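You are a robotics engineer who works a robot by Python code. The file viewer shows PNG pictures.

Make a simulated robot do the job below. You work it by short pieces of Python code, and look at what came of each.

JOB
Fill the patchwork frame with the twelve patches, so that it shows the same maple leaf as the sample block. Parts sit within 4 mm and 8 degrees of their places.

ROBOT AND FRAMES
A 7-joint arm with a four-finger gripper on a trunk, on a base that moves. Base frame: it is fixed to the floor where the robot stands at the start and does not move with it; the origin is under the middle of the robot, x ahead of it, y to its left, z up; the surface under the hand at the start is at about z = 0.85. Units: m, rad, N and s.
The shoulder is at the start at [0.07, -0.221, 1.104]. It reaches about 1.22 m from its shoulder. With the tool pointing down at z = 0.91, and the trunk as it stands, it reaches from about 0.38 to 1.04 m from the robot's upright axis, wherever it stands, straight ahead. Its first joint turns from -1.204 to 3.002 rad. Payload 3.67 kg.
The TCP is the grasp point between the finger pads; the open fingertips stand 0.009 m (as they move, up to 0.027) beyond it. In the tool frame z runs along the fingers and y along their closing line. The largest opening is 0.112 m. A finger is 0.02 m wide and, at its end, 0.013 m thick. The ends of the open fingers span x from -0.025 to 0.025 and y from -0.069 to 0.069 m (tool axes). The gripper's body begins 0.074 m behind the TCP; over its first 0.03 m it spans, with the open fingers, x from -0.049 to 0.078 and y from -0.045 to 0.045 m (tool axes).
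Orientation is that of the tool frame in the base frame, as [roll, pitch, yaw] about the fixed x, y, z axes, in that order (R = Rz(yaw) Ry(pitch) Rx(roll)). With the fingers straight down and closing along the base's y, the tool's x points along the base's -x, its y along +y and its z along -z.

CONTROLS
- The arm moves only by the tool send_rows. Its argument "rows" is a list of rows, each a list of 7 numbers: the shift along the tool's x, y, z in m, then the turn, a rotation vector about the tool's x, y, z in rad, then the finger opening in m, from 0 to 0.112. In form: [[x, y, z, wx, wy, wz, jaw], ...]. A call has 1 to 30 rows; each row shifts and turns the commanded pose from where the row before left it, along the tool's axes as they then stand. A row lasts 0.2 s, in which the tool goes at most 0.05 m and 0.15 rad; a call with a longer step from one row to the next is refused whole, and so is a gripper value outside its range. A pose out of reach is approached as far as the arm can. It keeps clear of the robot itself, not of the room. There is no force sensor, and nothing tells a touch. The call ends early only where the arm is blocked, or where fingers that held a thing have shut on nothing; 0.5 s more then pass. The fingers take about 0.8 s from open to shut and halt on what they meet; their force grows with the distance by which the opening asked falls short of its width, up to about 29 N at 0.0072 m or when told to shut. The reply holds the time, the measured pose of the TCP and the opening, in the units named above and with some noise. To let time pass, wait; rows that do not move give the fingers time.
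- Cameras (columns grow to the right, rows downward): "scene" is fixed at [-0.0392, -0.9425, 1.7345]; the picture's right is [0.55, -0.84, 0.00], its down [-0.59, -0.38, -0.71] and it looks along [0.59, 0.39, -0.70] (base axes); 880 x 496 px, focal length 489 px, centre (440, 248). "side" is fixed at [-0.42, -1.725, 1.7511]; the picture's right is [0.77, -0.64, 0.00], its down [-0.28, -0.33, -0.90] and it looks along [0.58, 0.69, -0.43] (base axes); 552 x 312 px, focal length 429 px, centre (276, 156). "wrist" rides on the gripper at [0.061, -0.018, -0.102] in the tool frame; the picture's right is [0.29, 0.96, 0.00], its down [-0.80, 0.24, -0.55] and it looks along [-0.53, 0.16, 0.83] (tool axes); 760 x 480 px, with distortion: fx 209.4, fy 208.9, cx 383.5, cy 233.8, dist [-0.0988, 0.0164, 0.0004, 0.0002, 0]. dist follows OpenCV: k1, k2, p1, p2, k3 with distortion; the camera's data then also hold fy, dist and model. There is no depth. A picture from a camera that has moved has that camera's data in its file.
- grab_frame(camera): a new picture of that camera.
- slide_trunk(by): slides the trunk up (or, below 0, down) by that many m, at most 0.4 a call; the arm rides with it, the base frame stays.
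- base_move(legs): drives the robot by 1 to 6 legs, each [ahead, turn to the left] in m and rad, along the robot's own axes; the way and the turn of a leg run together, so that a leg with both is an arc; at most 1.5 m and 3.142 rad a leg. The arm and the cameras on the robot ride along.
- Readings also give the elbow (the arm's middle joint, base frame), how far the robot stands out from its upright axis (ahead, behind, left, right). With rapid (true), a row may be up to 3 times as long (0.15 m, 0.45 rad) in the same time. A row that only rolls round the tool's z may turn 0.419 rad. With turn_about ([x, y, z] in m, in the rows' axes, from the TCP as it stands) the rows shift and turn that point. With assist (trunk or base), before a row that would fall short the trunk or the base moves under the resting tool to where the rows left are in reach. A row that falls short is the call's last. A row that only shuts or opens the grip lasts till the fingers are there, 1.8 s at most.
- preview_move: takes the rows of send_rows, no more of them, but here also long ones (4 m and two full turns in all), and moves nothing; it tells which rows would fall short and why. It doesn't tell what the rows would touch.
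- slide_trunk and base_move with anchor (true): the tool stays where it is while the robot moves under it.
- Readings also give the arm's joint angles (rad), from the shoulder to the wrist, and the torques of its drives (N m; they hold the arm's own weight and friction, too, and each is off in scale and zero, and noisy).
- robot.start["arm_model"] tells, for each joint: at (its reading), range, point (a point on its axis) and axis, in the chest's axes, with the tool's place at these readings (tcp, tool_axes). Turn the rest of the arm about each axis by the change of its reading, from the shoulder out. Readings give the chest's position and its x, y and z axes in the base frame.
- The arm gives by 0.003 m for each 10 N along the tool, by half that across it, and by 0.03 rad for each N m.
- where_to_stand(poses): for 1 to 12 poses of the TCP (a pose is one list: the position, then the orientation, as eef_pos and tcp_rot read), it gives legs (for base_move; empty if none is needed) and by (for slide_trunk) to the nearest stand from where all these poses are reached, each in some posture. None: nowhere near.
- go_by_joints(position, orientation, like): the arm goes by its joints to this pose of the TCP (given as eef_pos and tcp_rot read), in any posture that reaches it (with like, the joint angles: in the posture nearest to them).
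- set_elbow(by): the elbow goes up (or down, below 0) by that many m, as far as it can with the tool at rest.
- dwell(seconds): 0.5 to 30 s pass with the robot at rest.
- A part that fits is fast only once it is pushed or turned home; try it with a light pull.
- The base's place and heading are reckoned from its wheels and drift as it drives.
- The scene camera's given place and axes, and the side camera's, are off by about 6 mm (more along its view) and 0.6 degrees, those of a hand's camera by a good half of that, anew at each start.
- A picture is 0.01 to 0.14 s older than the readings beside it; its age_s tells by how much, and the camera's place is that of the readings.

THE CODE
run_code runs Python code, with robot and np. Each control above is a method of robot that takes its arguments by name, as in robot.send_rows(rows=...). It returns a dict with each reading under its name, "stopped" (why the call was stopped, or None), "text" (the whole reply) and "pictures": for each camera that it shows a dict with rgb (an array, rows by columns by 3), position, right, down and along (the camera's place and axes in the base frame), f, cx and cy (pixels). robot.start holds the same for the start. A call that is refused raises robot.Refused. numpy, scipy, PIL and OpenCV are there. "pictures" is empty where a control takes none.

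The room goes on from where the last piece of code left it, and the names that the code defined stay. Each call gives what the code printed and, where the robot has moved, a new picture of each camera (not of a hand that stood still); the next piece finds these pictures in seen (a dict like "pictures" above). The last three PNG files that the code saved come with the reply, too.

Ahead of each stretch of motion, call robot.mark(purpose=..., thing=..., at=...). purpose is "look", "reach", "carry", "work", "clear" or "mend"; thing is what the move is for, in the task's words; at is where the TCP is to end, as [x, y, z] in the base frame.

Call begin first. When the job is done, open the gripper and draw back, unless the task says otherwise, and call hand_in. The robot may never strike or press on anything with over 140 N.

Request:
begin()

```text
The code runs in /workdir/runs/start0.
time_s: 0.0
eef_pos: [0.6579, -0.0767, 1.1114]
tcp_rot: [3.142, -0.001, 3.141]
grip_width: 0.1118
joint angles: [2.806, 0.019, 0.307, 1.885, -0.145, -0.946, 0.37]
joint torques: [31.75, 4.2, 3.14, -15.59, -0.11, -0.32, 0.26]
elbow: [0.2747, -0.2246, 1.585]
trunk travel left (down, up): [-0.552, 0.288]
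robot x, y, heading: [0.0022, 0.0013, -0.001]
stands out: [0.724, 0.28, 0.3, 0.3]
chest position: [0.0005, -0.001, 1.1046]
chest axes: [[1.0, 0.0, -0.0001], [0.0, 1.0, 0.0002], [0.0001, -0.0002, 1.0]]
at 0 s; pictures: scene, wrist, side
```

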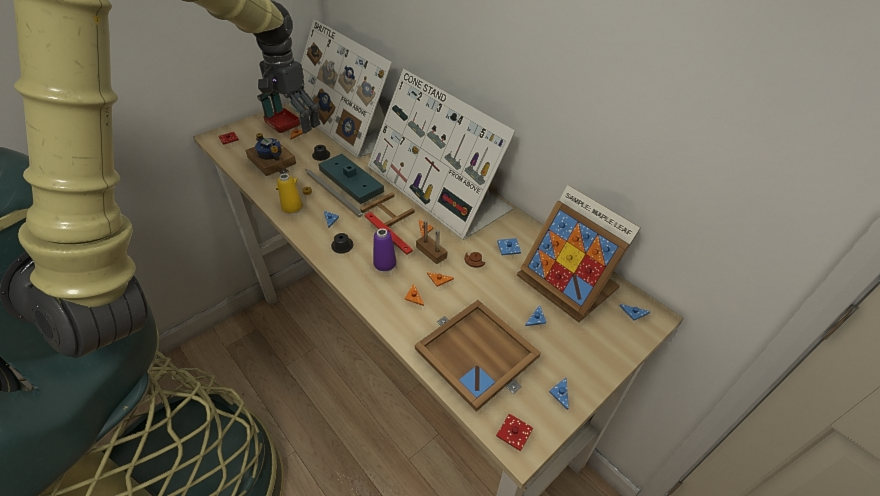

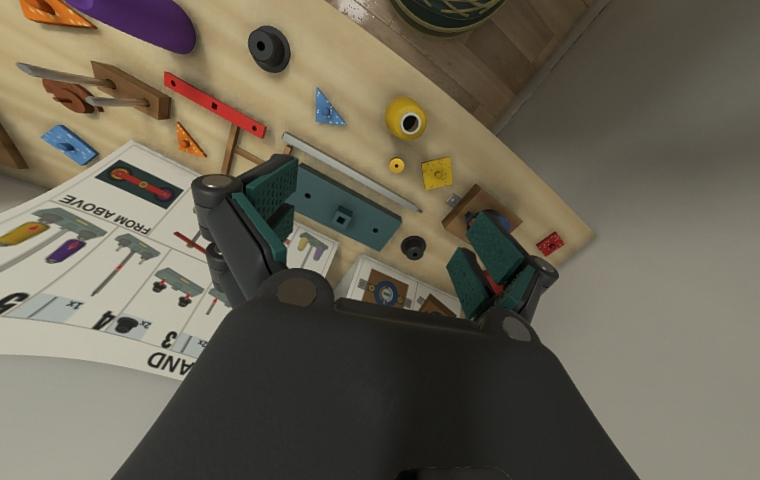

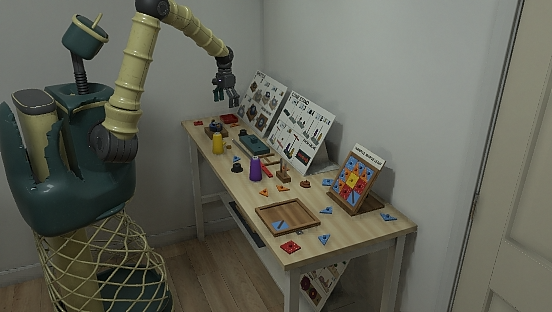

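```python
import cv2, json
from PIL import Image
print(robot.start.keys())
print(robot.start['text'])
print(robot.start['arm_model'])
P=robot.start['pictures']
for k,p in P.items():
    print(k,{a:b for a,b in p.items() if a!='rgb'})
def crop(p,box,s,name):
    im=p['rgb'] if isinstance(p,dict) else p
    x0,y0,x1,y1=box
    c=cv2.resize(im[y0:y1,x0:x1],None,fx=s,fy=s,interpolation=cv2.INTER_CUBIC)
    Image.fromarray(c).save(name)
crop(P['scene'],(400,170,690,470),4,'a.png')
crop(P['scene'],(190,80,480,320),4,'b.png')
crop(P['wrist'],(0,0,760,340),2,'c.png')
```

```text
dict_keys(['stopped', 'text', 'time_s', 'eef_pos', 'tcp_rot', 'grip_width', 'joint angles', 'joint torques', 'elbow', 'trunk travel left (down, up)', 'robot x, y, heading', 'stands out', 'chest position', 'chest axes', 'pictures', 'arm_model'])
time_s: 0.0
eef_pos: [0.6579, -0.0767, 1.1114]
tcp_rot: [3.142, -0.001, 3.141]
grip_width: 0.1118
joint angles: [2.806, 0.019, 0.307, 1.885, -0.145, -0.946, 0.37]
joint torques: [31.75, 4.2, 3.14, -15.59, -0.11, -0.32, 0.26]
elbow: [0.2747, -0.2246, 1.585]
trunk travel left (down, up): [-0.552, 0.288]
robot x, y, heading: [0.0022, 0.0013, -0.001]
stands out: [0.724, 0.28, 0.3, 0.3]
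chest position: [0.0005, -0.001, 1.1046]
chest axes: [[1.0, 0.0, -0.0001], [0.0, 1.0, 0.0002], [0.0001, -0.0002, 1.0]]
{'at': [2.80579, 0.0199, 0.30753, 1.88496, -0.14556, -0.94579, 0.37036], 'range': [[-1.15192, 2.96706], [-0.40143, 2.56563], [-2.56563, 2.56563], [0.03491, 2.51327], [-2.86234, 2.86234], [-2.00713, 2.00713], [-3.00197, 3.00197]], 'point': [[0.0698, -0.1359, 0.0001], [0.0698, -0.2212, 0.0001], [0.1212, -0.2243, 0.1474], [0.2741, -0.2204, 0.4798], [0.4118, -0.1726, 0.4193], [0.6586, -0.0767, 0.2283], [0.6586, -0.0767, 0.1733]], 'axis': [[0.0, -1.0, 0.0002], [0.9442, -0.0001, -0.3294], [0.3293, -0.0197, 0.944], [-0.2795, 0.9529, 0.1174], [0.756, 0.2938, -0.5849], [0.3624, -0.932, 0.0002], [0.0002, -0.0001, -1.0]], 'slides': [False, False, False, False, False, False, False], 'tcp': [0.6586, -0.0767, 0.0068], 'tool_axes': [[-1.0, -0.0005, -0.0002], [-0.0005, 1.0, -0.0001], [0.0002, -0.0001, -1.0]]}
scene {'position': array([-0.0392, -0.9425,  1.7345]), 'right': array([ 0.5464, -0.8375,  0.    ]), 'down': array([-0.5897, -0.3848, -0.7101]), 'along': array([ 0.5947,  0.388 , -0.7041]), 'f': 488.8, 'cx': 440.0, 'cy': 248.0, 'age_s': 0.071}
wrist {'position': array([ 0.5972, -0.0956,  1.2119]), 'right': array([-0.2885,  0.9574,  0.0013]), 'down': array([0.7975, 0.2395, 0.5537]), 'along': array([ 0.5299,  0.1609, -0.8327]), 'f': 209.4, 'cx': 383.5, 'cy': 233.8, 'fy': 208.9, 'dist': array([-0.0988,  0.0164,  0.0004,  0.0002,  0.    ]), 'model': 'radial', 'age_s': 0.03}
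side {'position': array([-0.42  , -1.725 ,  1.7511]), 'right': array([ 0.7668, -0.6419,  0.    ]), 'down': array([-0.2791, -0.3334, -0.9005]), 'along': array([ 0.578 ,  0.6905, -0.4348]), 'f': 428.6, 'cx': 276.0, 'cy': 156.0, 'age_s': 0.078}
at 0 s; pictures: a.png, b.png, c.png
```

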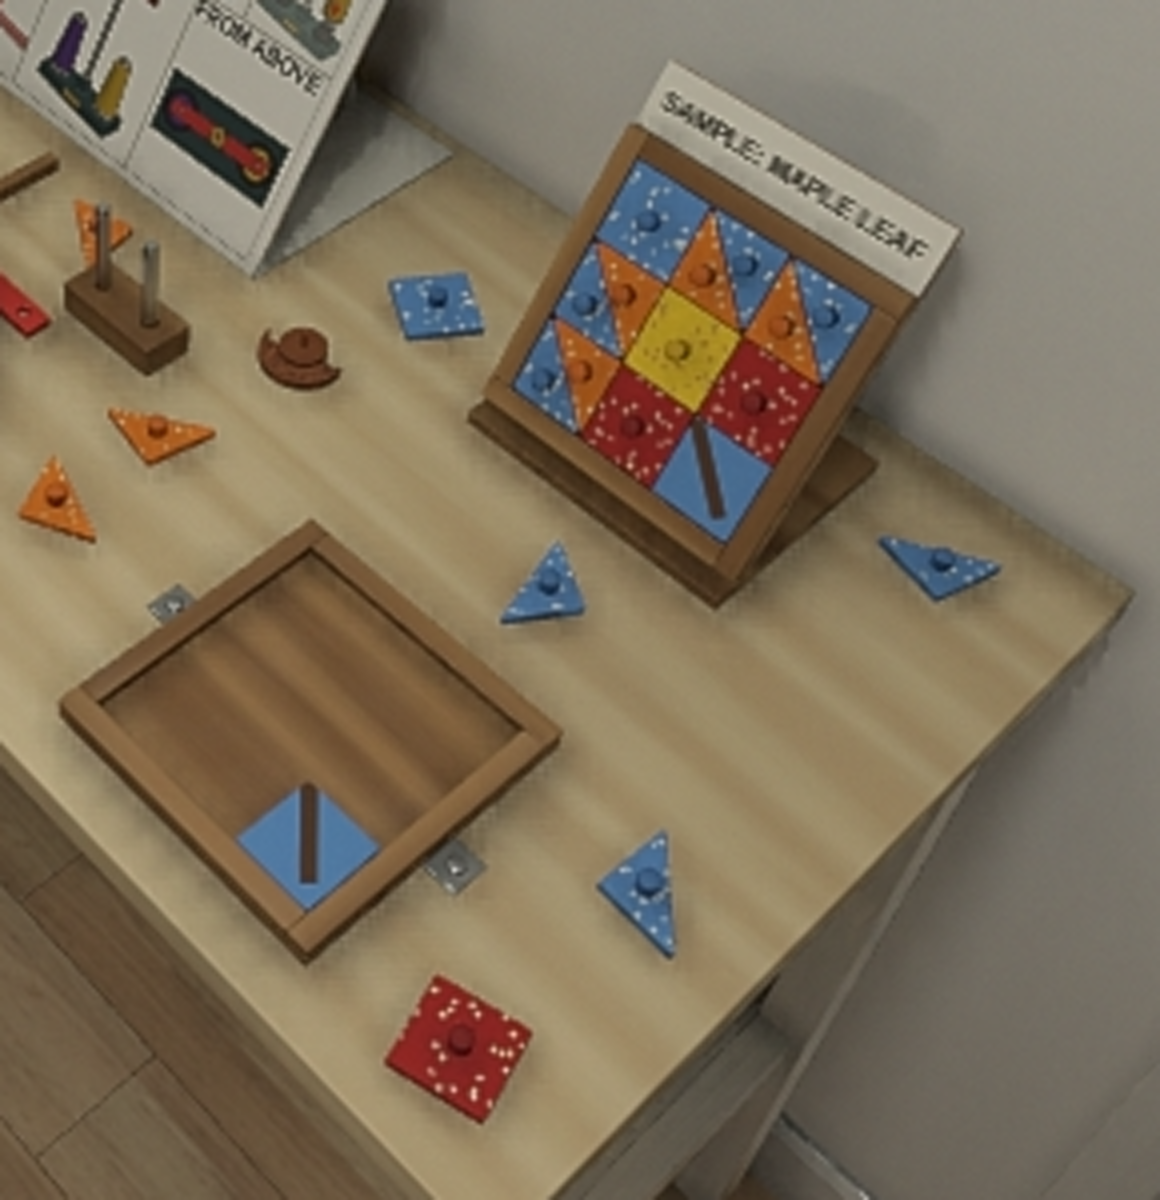

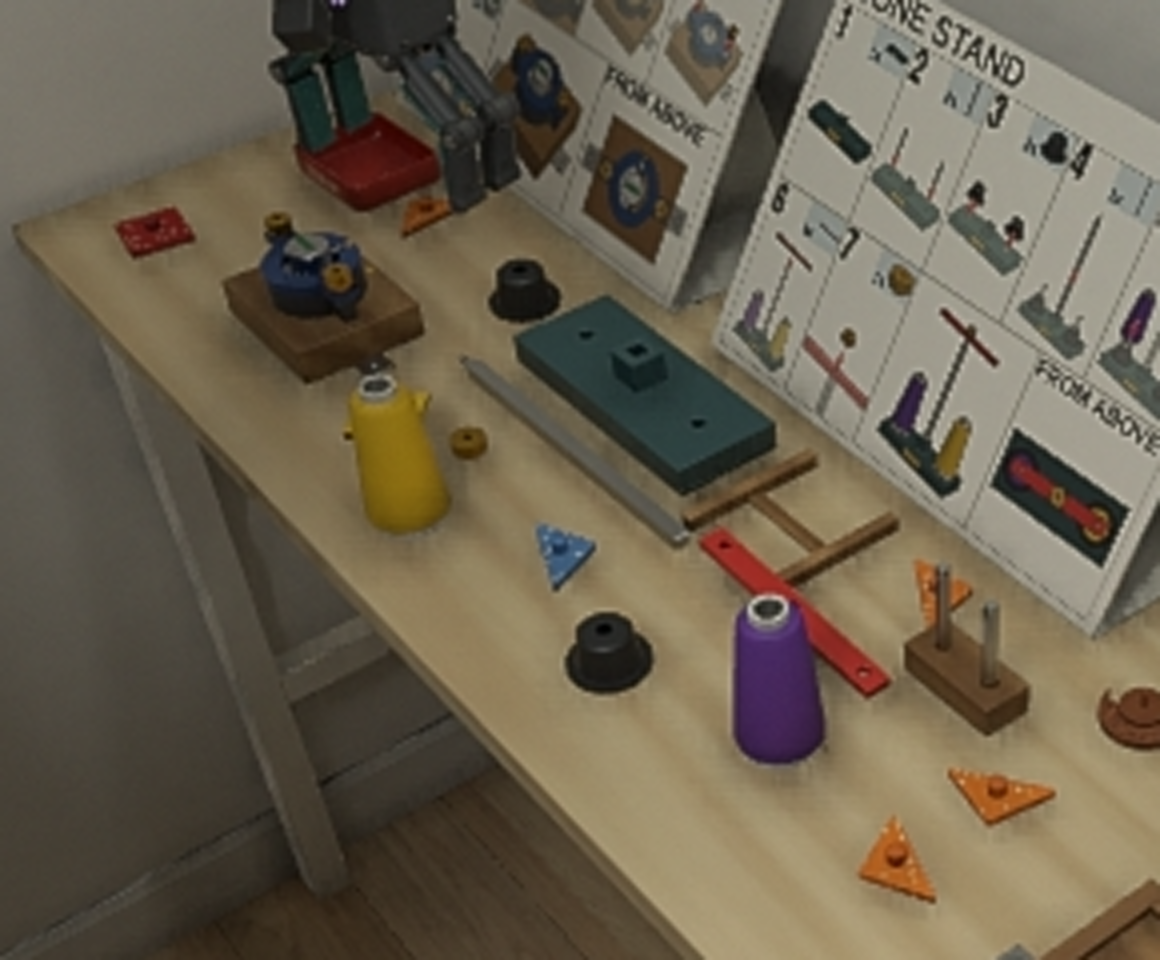

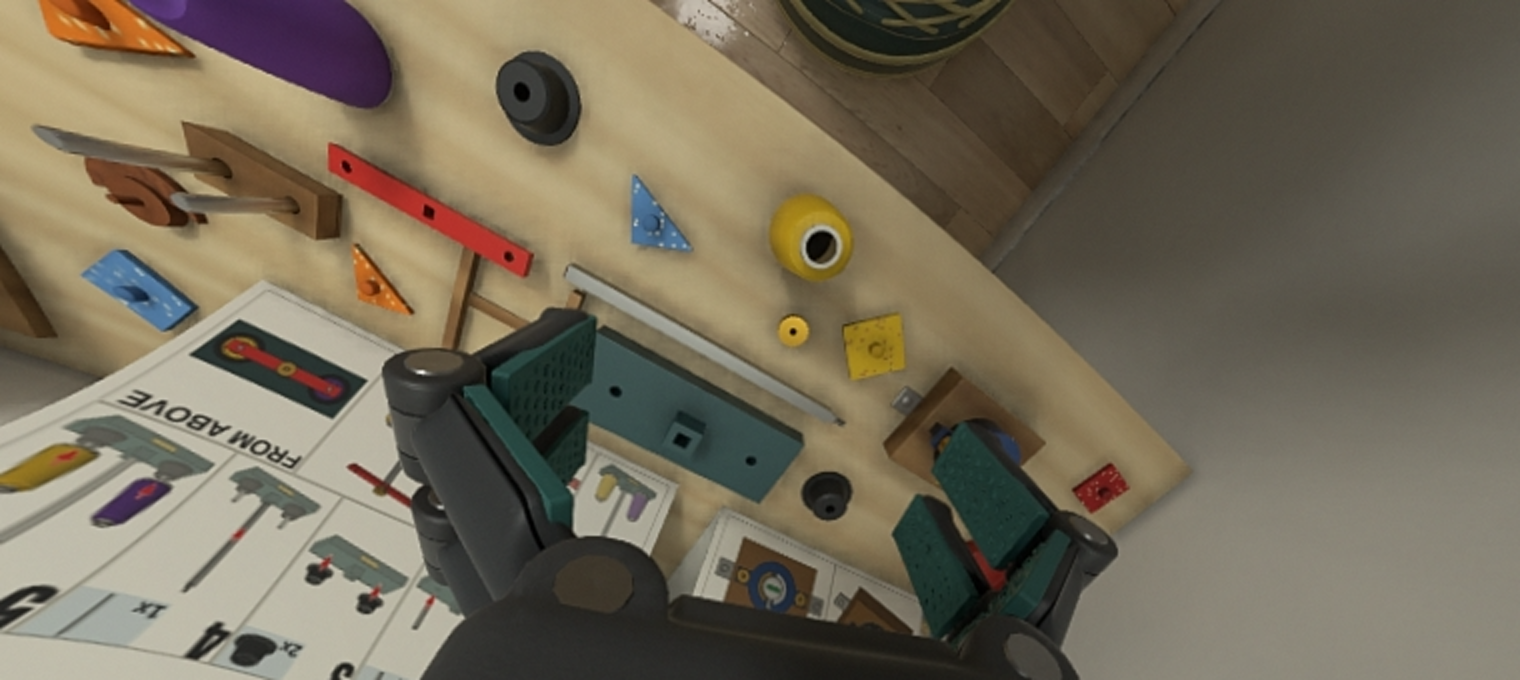

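```python
from scipy.spatial.transform import Rotation as Rot
def grab(cam,n=1):
    ps=[robot.grab_frame(camera=cam) for i in range(n)]
    p=dict(ps[0]['pictures'][cam])
    p['rgb']=np.mean([q['pictures'][cam]['rgb'].astype(float) for q in ps],0).round().astype(np.uint8)
    for k in ['position','right','down','along']:
        p[k]=np.mean([q['pictures'][cam][k] for q in ps],0)
    p['raw']=[{k:v for k,v in q.items() if k!='pictures'} for q in ps]
    return p
r=robot.grab_frame(camera='scene'); print({k:v for k,v in r.items() if k!='pictures'})
S0=grab('scene',6); W0=grab('wrist',6); D0=grab('side',6)
print(S0['raw'][-1])
def camR(p):
    R=np.array([p['right'],p['down'],p['along']]).T
    u,s,vt=np.linalg.svd(R); return u@vt
def Kd(p):
    K=np.array([[p['f'],0,p['cx']],[0,p.get('fy',p['f']),p['cy']],[0,0,1.]])
    return K,np.array(p.get('dist',np.zeros(5)),float)
def proj(p,X):
    X=np.asarray(X,float); sh=X.shape[:-1]
    c=(X.reshape(-1,3)-p['position'])@camR(p)
    K,d=Kd(p)
    x=c[:,0]/c[:,2]; y=c[:,1]/c[:,2]; r2=x*x+y*y
    k=1+d[0]*r2+d[1]*r2*r2+d[4]*r2**3
    xd=x*k+2*d[2]*x*y+d[3]*(r2+2*x*x); yd=y*k+d[2]*(r2+2*y*y)+2*d[3]*x*y
    uv=np.stack([K[0,0]*xd+K[0,2],K[1,1]*yd+K[1,2]],-1)
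    uv[c[:,2]<=0]=-1e4
    return uv.reshape(sh+(2,))
def ray(p,uv):
    uv=np.asarray(uv,float).reshape(-1,1,2); K,d=Kd(p)
    n=cv2.undistortPointsIter(uv,K,d,None,None,(cv2.TERM_CRITERIA_COUNT|cv2.TERM_CRITERIA_EPS,200,1e-10)).reshape(-1,2)
    v=np.c_[n,np.ones(len(n))]@camR(p).T
    return v/np.linalg.norm(v,axis=1,keepdims=True)
def onz(p,uv,z):
    v=ray(p,uv); t=(z-p['position'][2])/v[:,2]
    return p['position']+v*t[:,None]
def ortho(p,x0,x1,y0,y1,z,res):
    # image up = +x, image right = -y
    xs=np.arange(x1,x0,-res); ys=np.arange(y1,y0,-res)
    X,Y=np.meshgrid(xs,ys,indexing='ij')
    uv=proj(p,np.stack([X,Y,np.full_like(X,z)],-1)).astype(np.float32)
    return cv2.remap(p['rgb'],uv[...,0],uv[...,1],cv2.INTER_CUBIC)
def grid(im,x0,x1,y0,y1,res,step):
    im=im.copy()
    for x in np.arange(np.ceil(x0/step)*step,x1,step):
        r=int(round((x1-x)/res)); cv2.line(im,(0,r),(12,r),(255,255,255),1); cv2.putText(im,'%.2f'%x,(14,r+4),0,0.4,(255,255,255),1)
        for y in np.arange(np.ceil(y0/step)*step,y1,step):
            c=int(round((y1-y)/res)); cv2.drawMarker(im,(c,r),(0,255,0),cv2.MARKER_CROSS,5,1)
    for y in np.arange(np.ceil(y0/step)*step,y1,step):
        c=int(round((y1-y)/res)); cv2.putText(im,'%.2f'%y,(c-16,12),0,0.4,(255,255,255),1)
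    return im
def tri(obs):
    A=np.zeros((3,3));b=np.zeros(3)
    for p,uv in obs:
        v=ray(p,uv)[0]; M=np.eye(3)-np.outer(v,v); A+=M; b+=M@p['position']
    X=np.linalg.solve(A,b)
    return X,[np.round(proj(p,X)-np.array(uv),1) for p,uv in obs]
np.set_printoptions(precision=4,suppress=True,linewidth=160)
bx=(0.3,1.0,-0.9,0.6)
Image.fromarray(grid(ortho(S0,*bx,0.855,0.001),*bx,0.001,0.1)).save('a.png')
Image.fromarray(grid(ortho(W0,*bx,0.855,0.001),*bx,0.001,0.1)).save('b.png')
crop(D0,(160,40,430,290),5,'c.png')
```

```text
{'stopped': None, 'text': 'taken', 'taken': ''}
{'stopped': None, 'text': 'taken', 'taken': ''}
at 0 s; pictures: a.png, b.png, c.png
```

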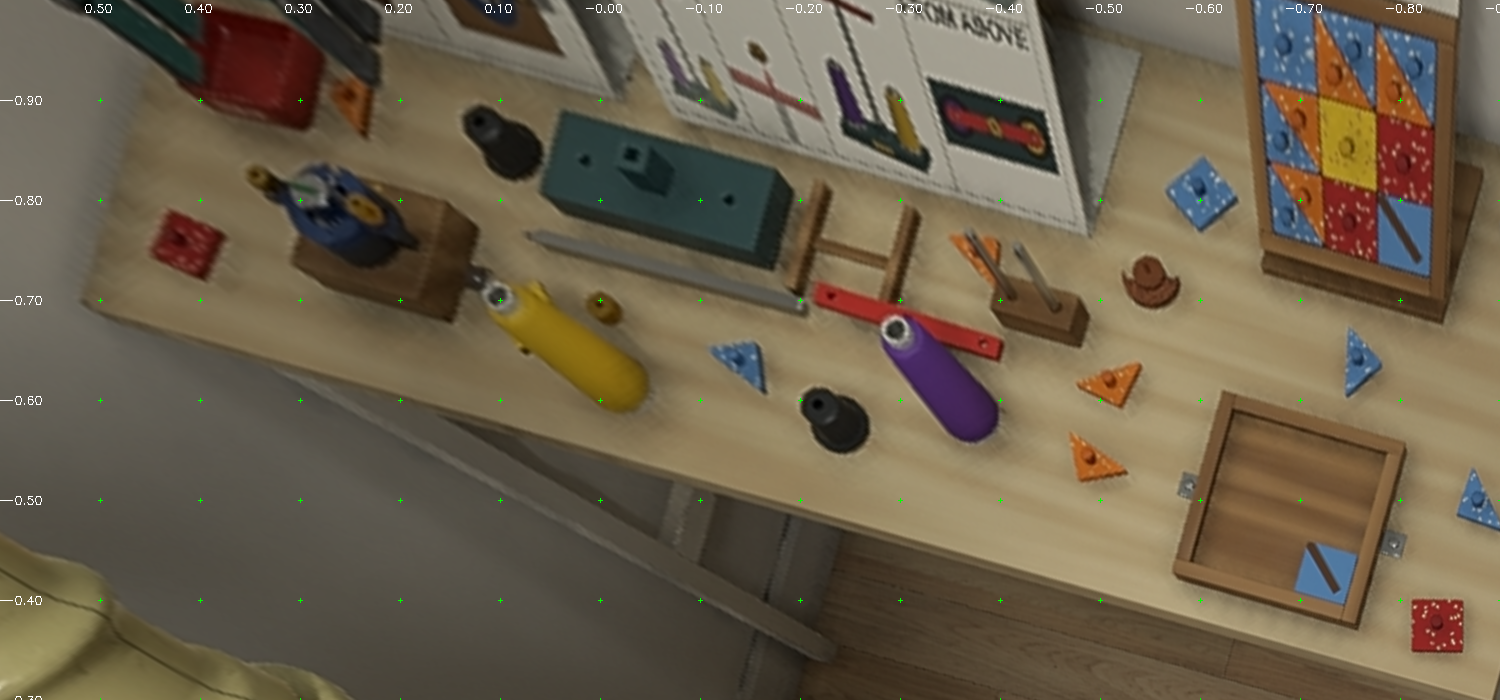

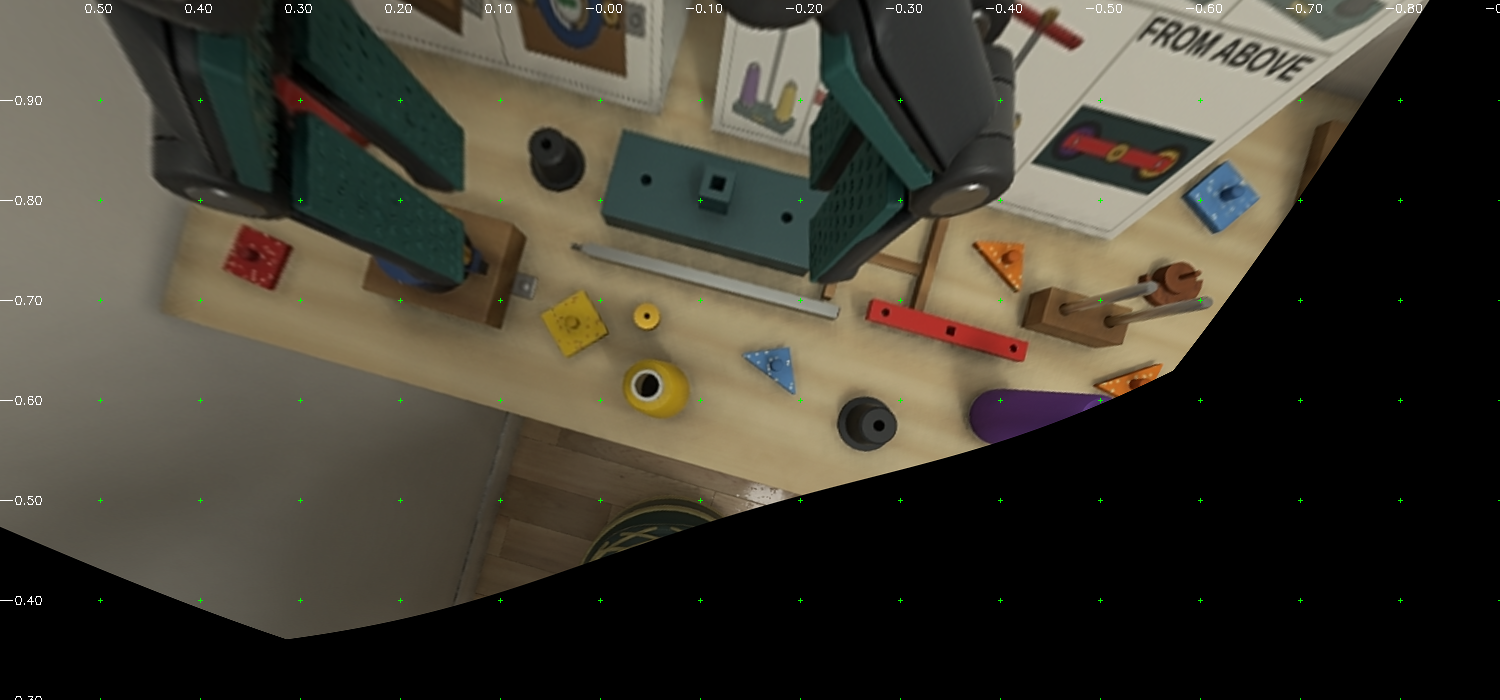

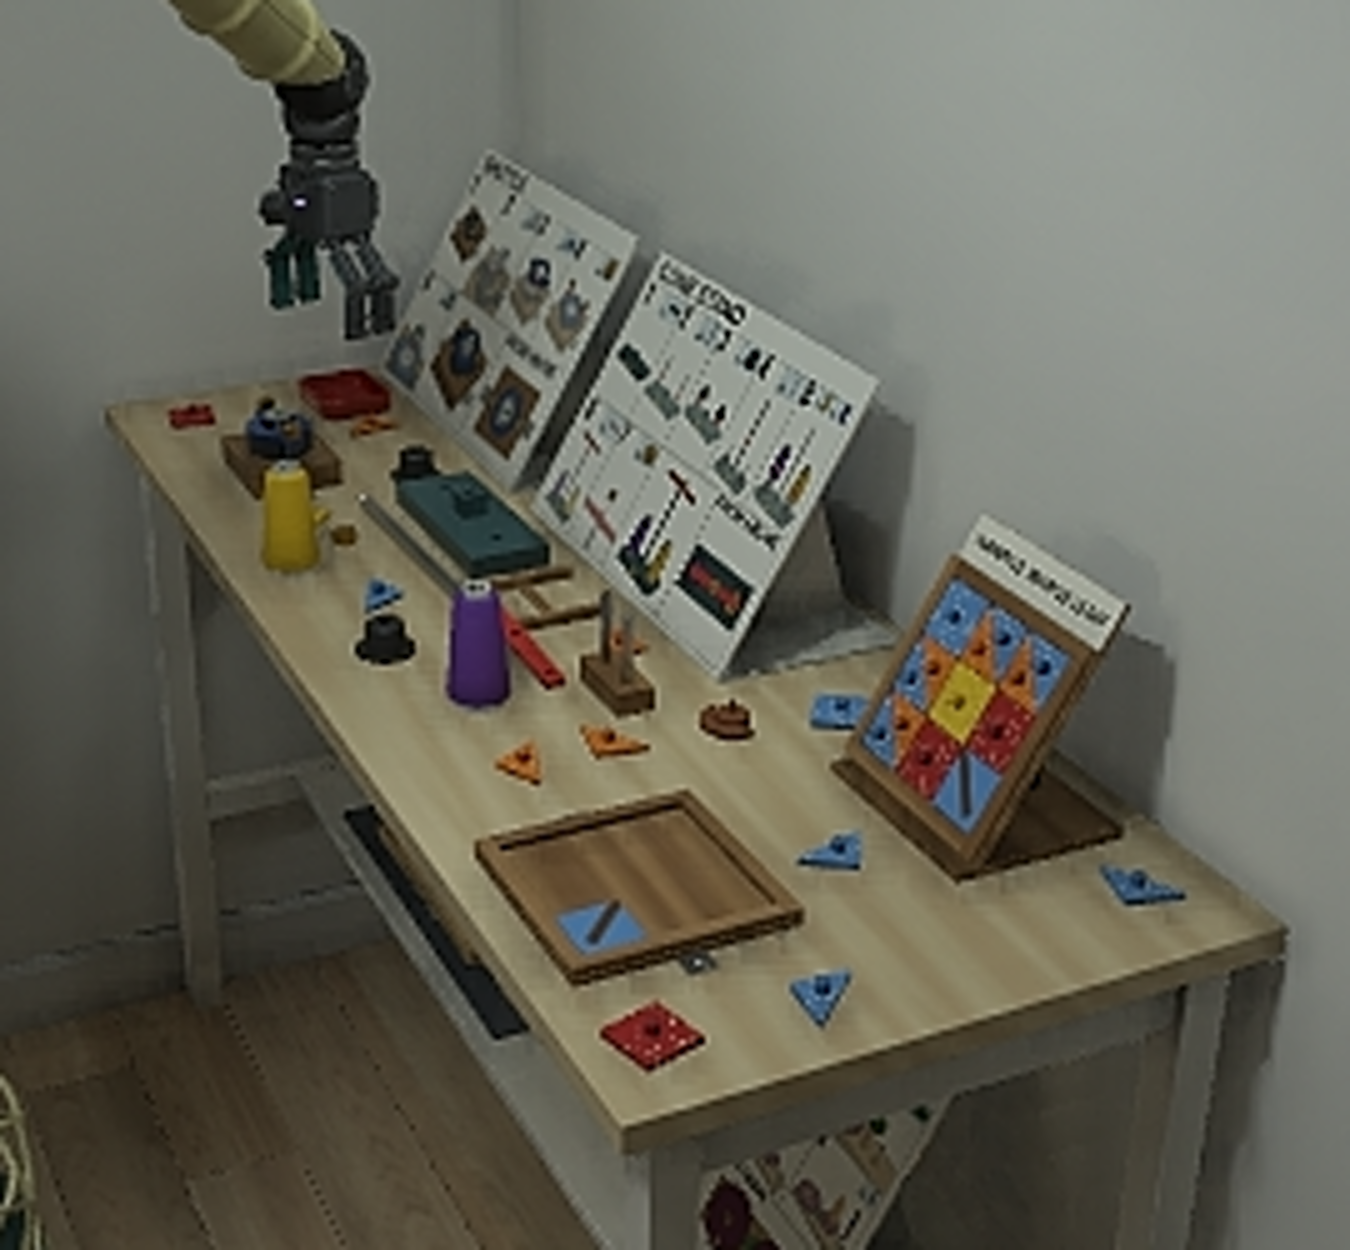

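```python
def cropg(p,box,s,name=None,step=10,pts=None):
    im=p['rgb'] if isinstance(p,dict) else p
    x0,y0,x1,y1=box
    c=cv2.resize(im[y0:y1,x0:x1],None,fx=s,fy=s,interpolation=cv2.INTER_CUBIC)
    for u in range((x0//step+1)*step,x1,step):
        cc=int((u-x0+0.5)*s); cv2.line(c,(cc,0),(cc,6),(255,255,255),1); cv2.putText(c,str(u),(cc-12,18),0,0.35,(255,255,255),1)
    for v in range((y0//step+1)*step,y1,step):
        rr=int((v-y0+0.5)*s); cv2.line(c,(0,rr),(6,rr),(255,255,255),1); cv2.putText(c,str(v),(8,rr+4),0,0.35,(255,255,255),1)
    if pts is not None:
        for q in np.asarray(pts).reshape(-1,2):
            cv2.circle(c,(int(round((q[0]-x0+0.5)*s-0.5)),int(round((q[1]-y0+0.5)*s-0.5))),1,(0,255,0),-1)
    if name: Image.fromarray(c).save(name)
    return c
g=lambda im:(255*(im/255.)**0.6).astype(np.uint8)
cropg(g(W0['rgb']),(180,130,580,350),4,'a.png',20)
cropg(S0,(405,285,590,460),8,'b.png')
cropg(g(S0['rgb']),(220,0,360,150),8,'c.png')
```

```text
at 0 s; pictures: a.png, b.png, c.png
```

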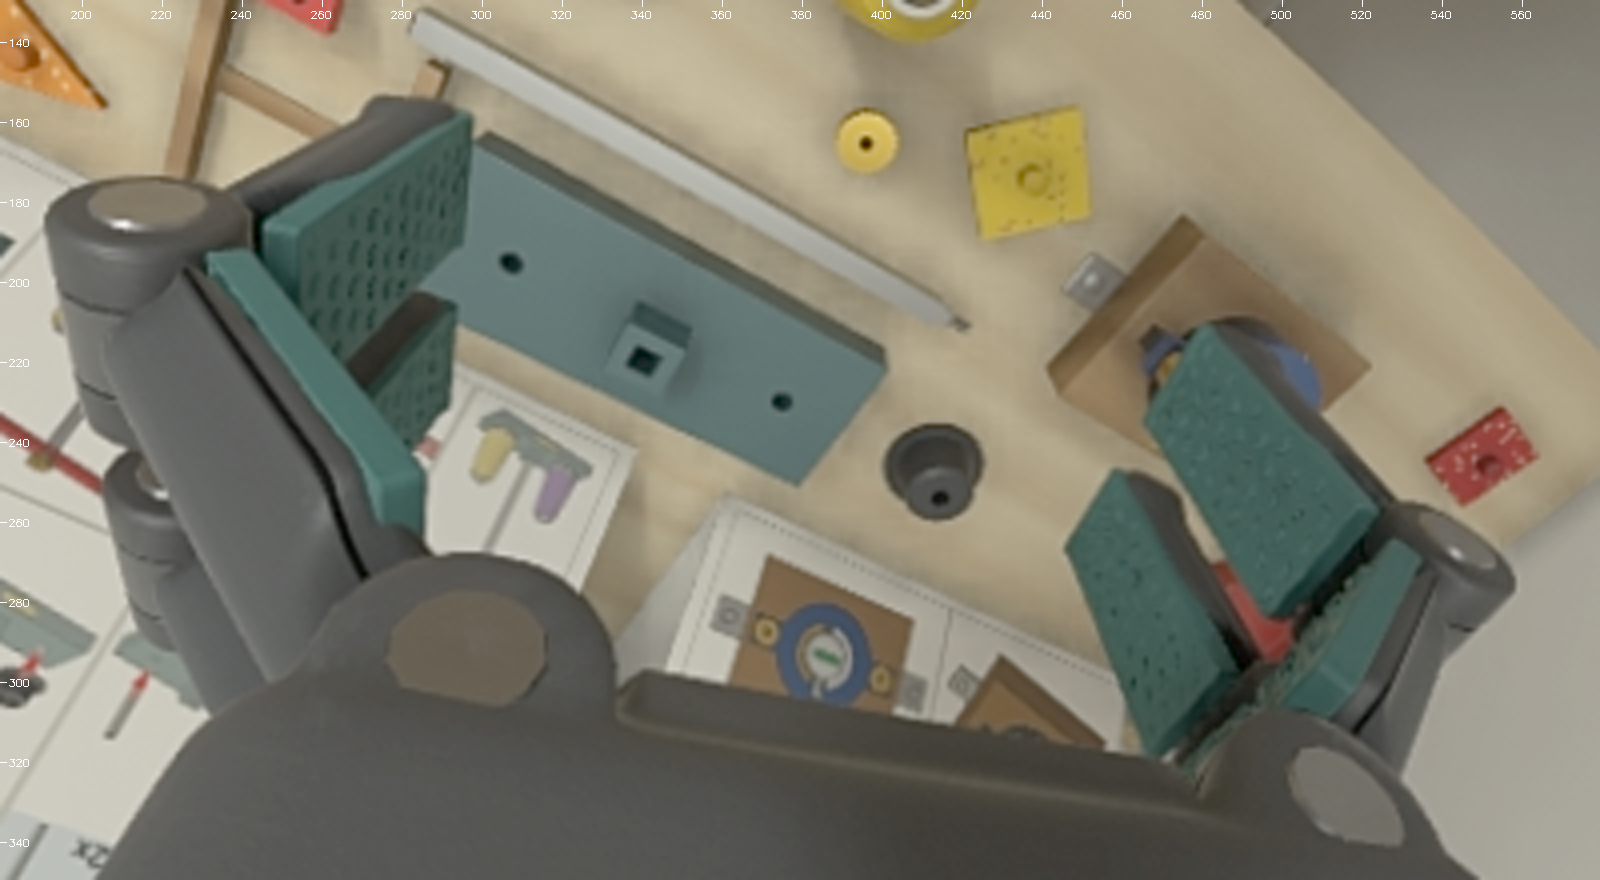

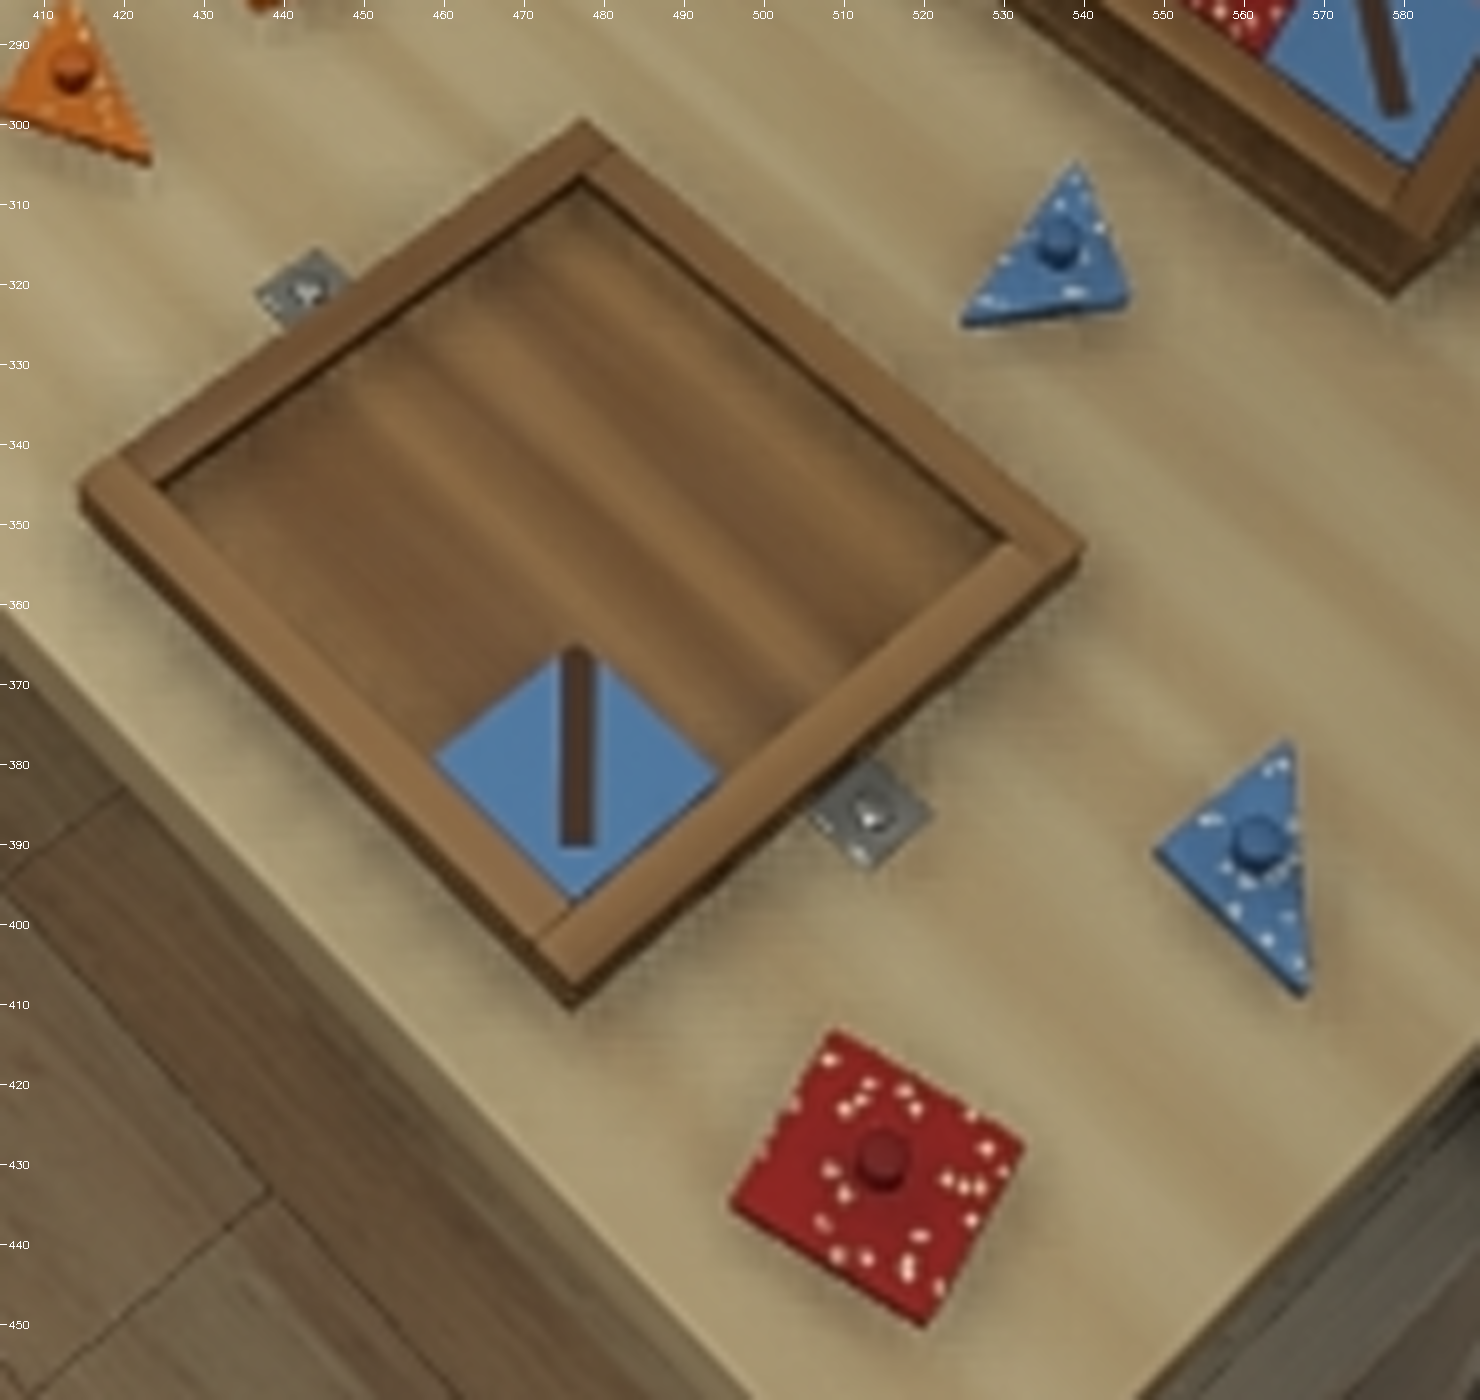

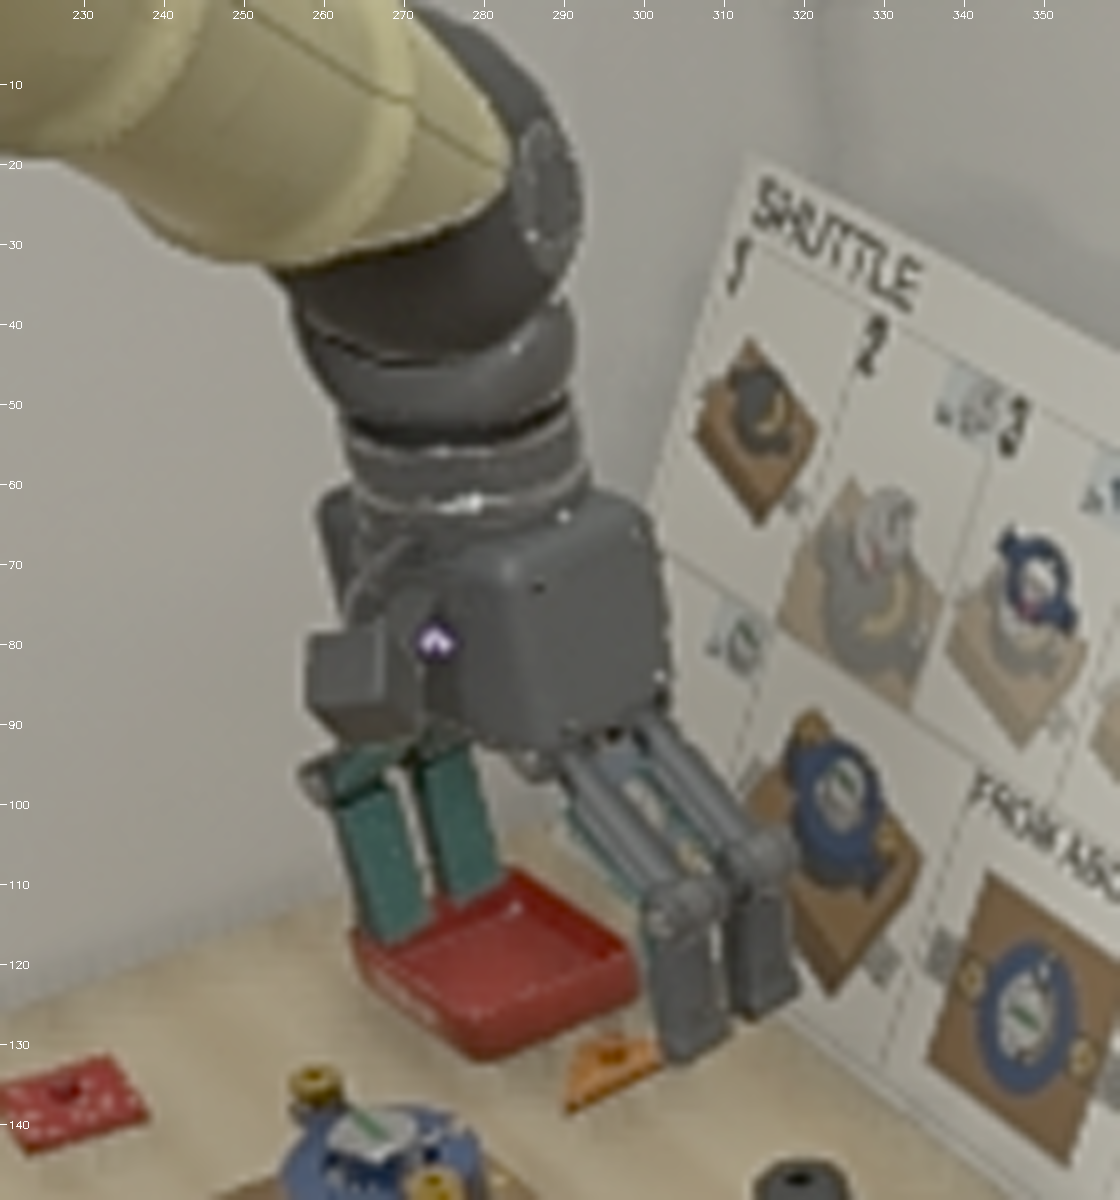

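```python
cropg(S0,(185,100,385,230),8,'a.png')
cropg(S0,(340,180,540,310),8,'b.png')
cropg(W0,(0,0,380,200),4,'c.png',20)
```

```text
at 0 s; pictures: a.png, b.png, c.png
```

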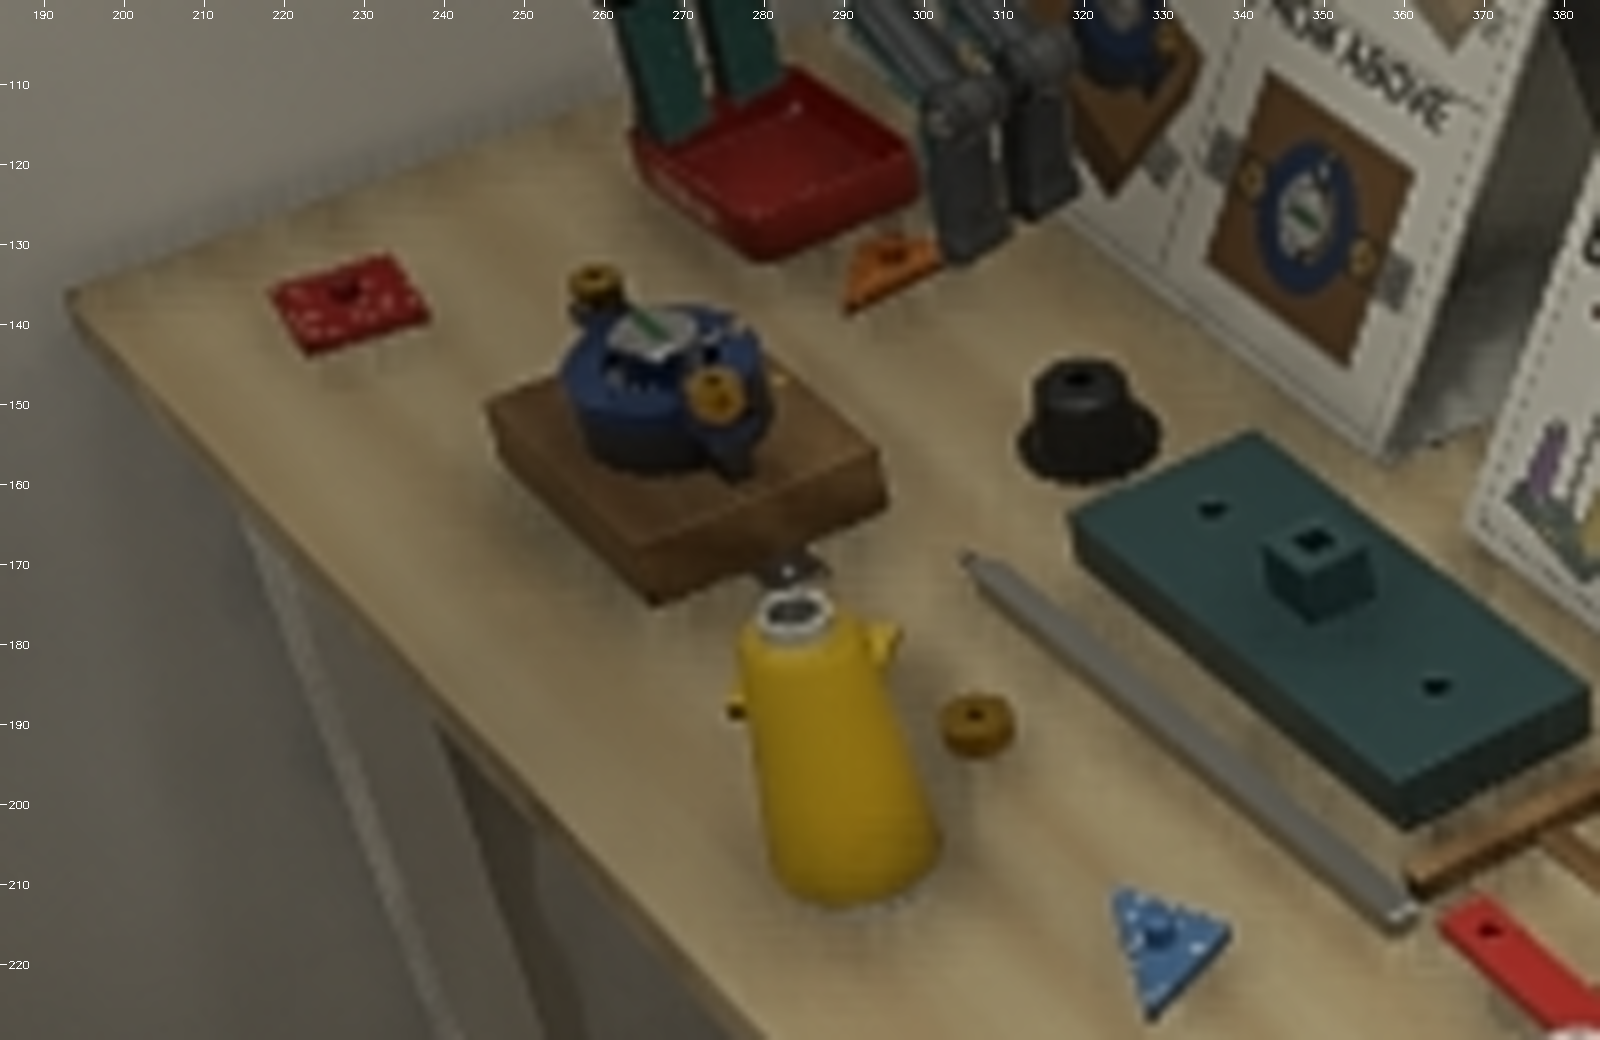

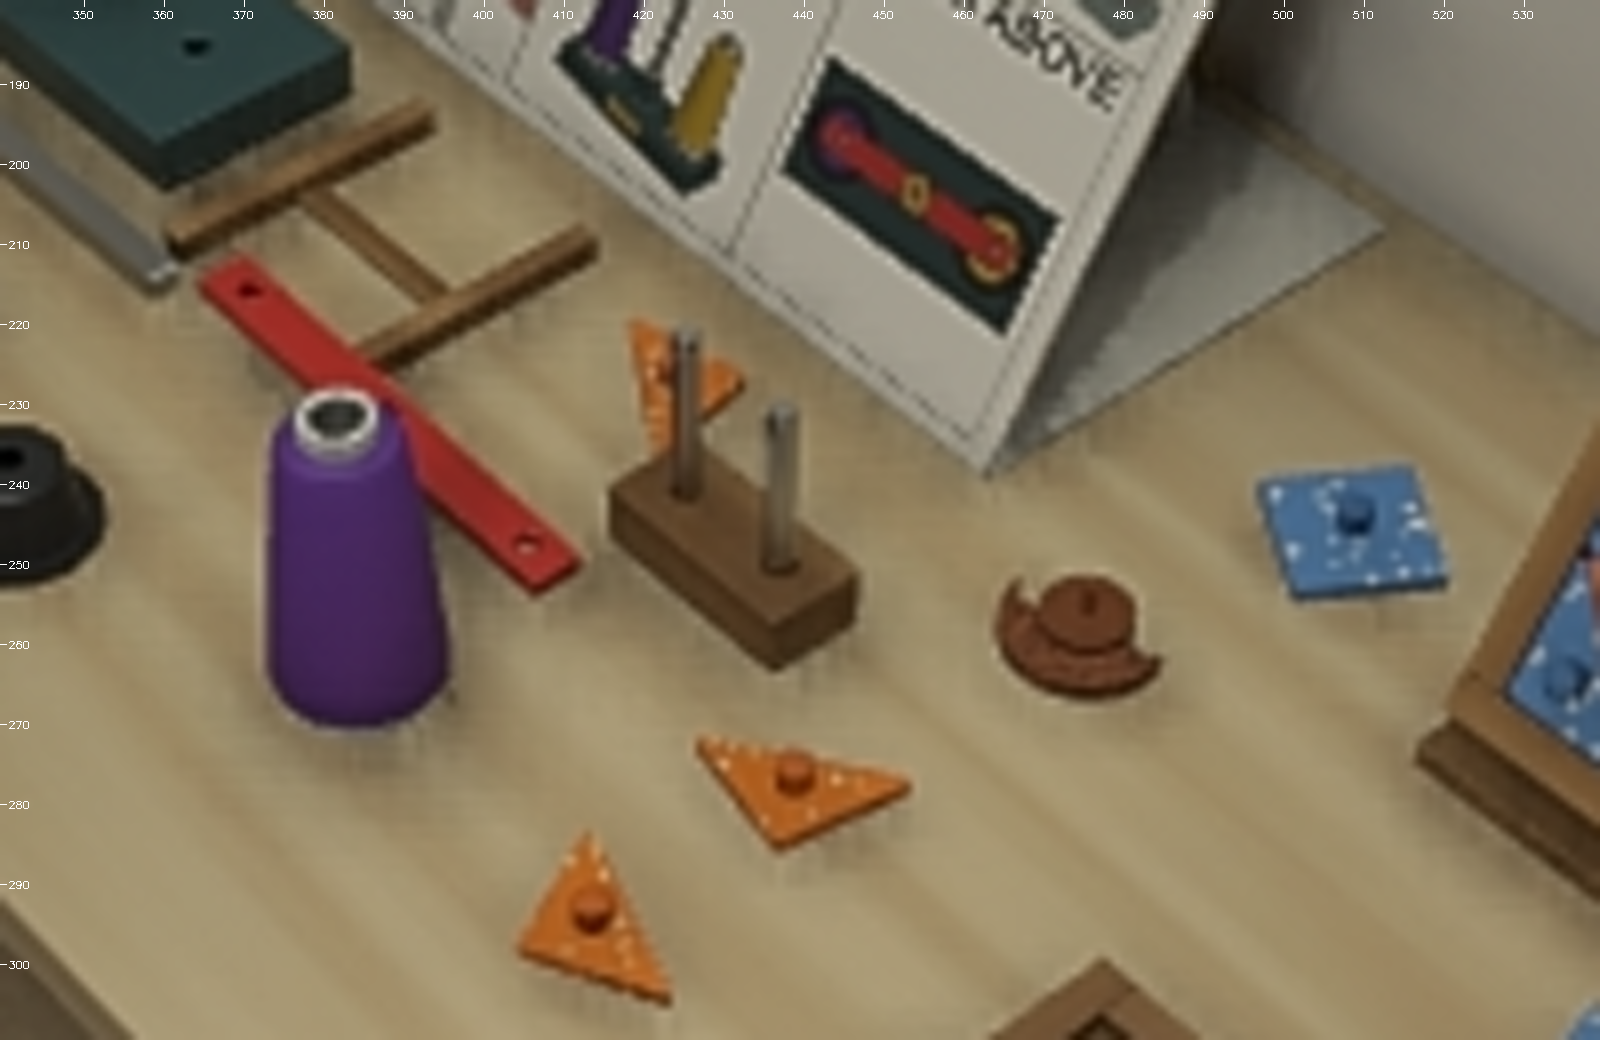

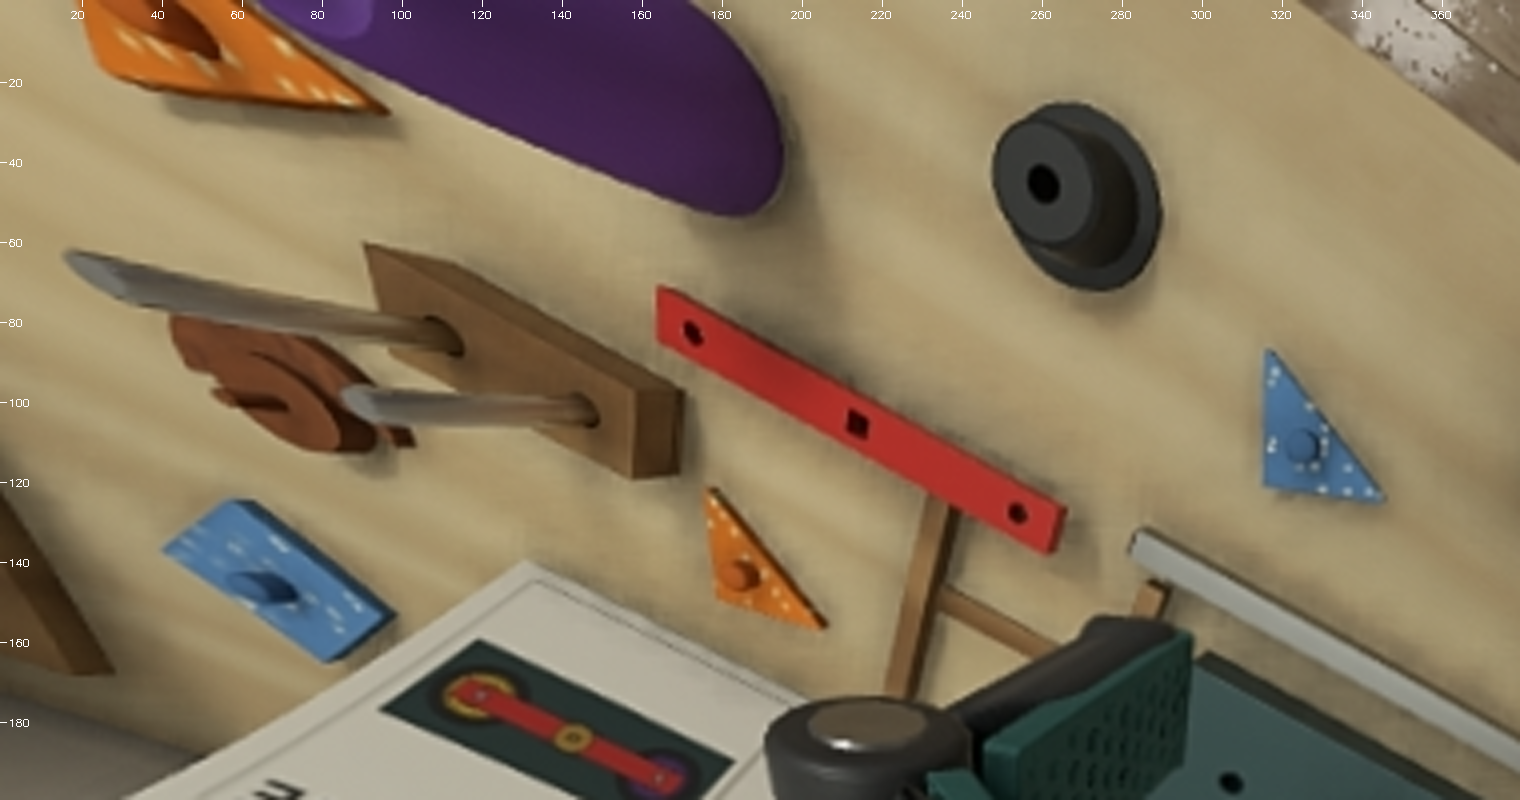

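```python
cropg(D0,(170,100,350,210),8,'a.png')
cropg(D0,(240,170,430,280),8,'b.png')
cropg(S0,(510,180,690,340),8,'c.png')
```

```text
at 0 s; pictures: a.png, b.png, c.png
```

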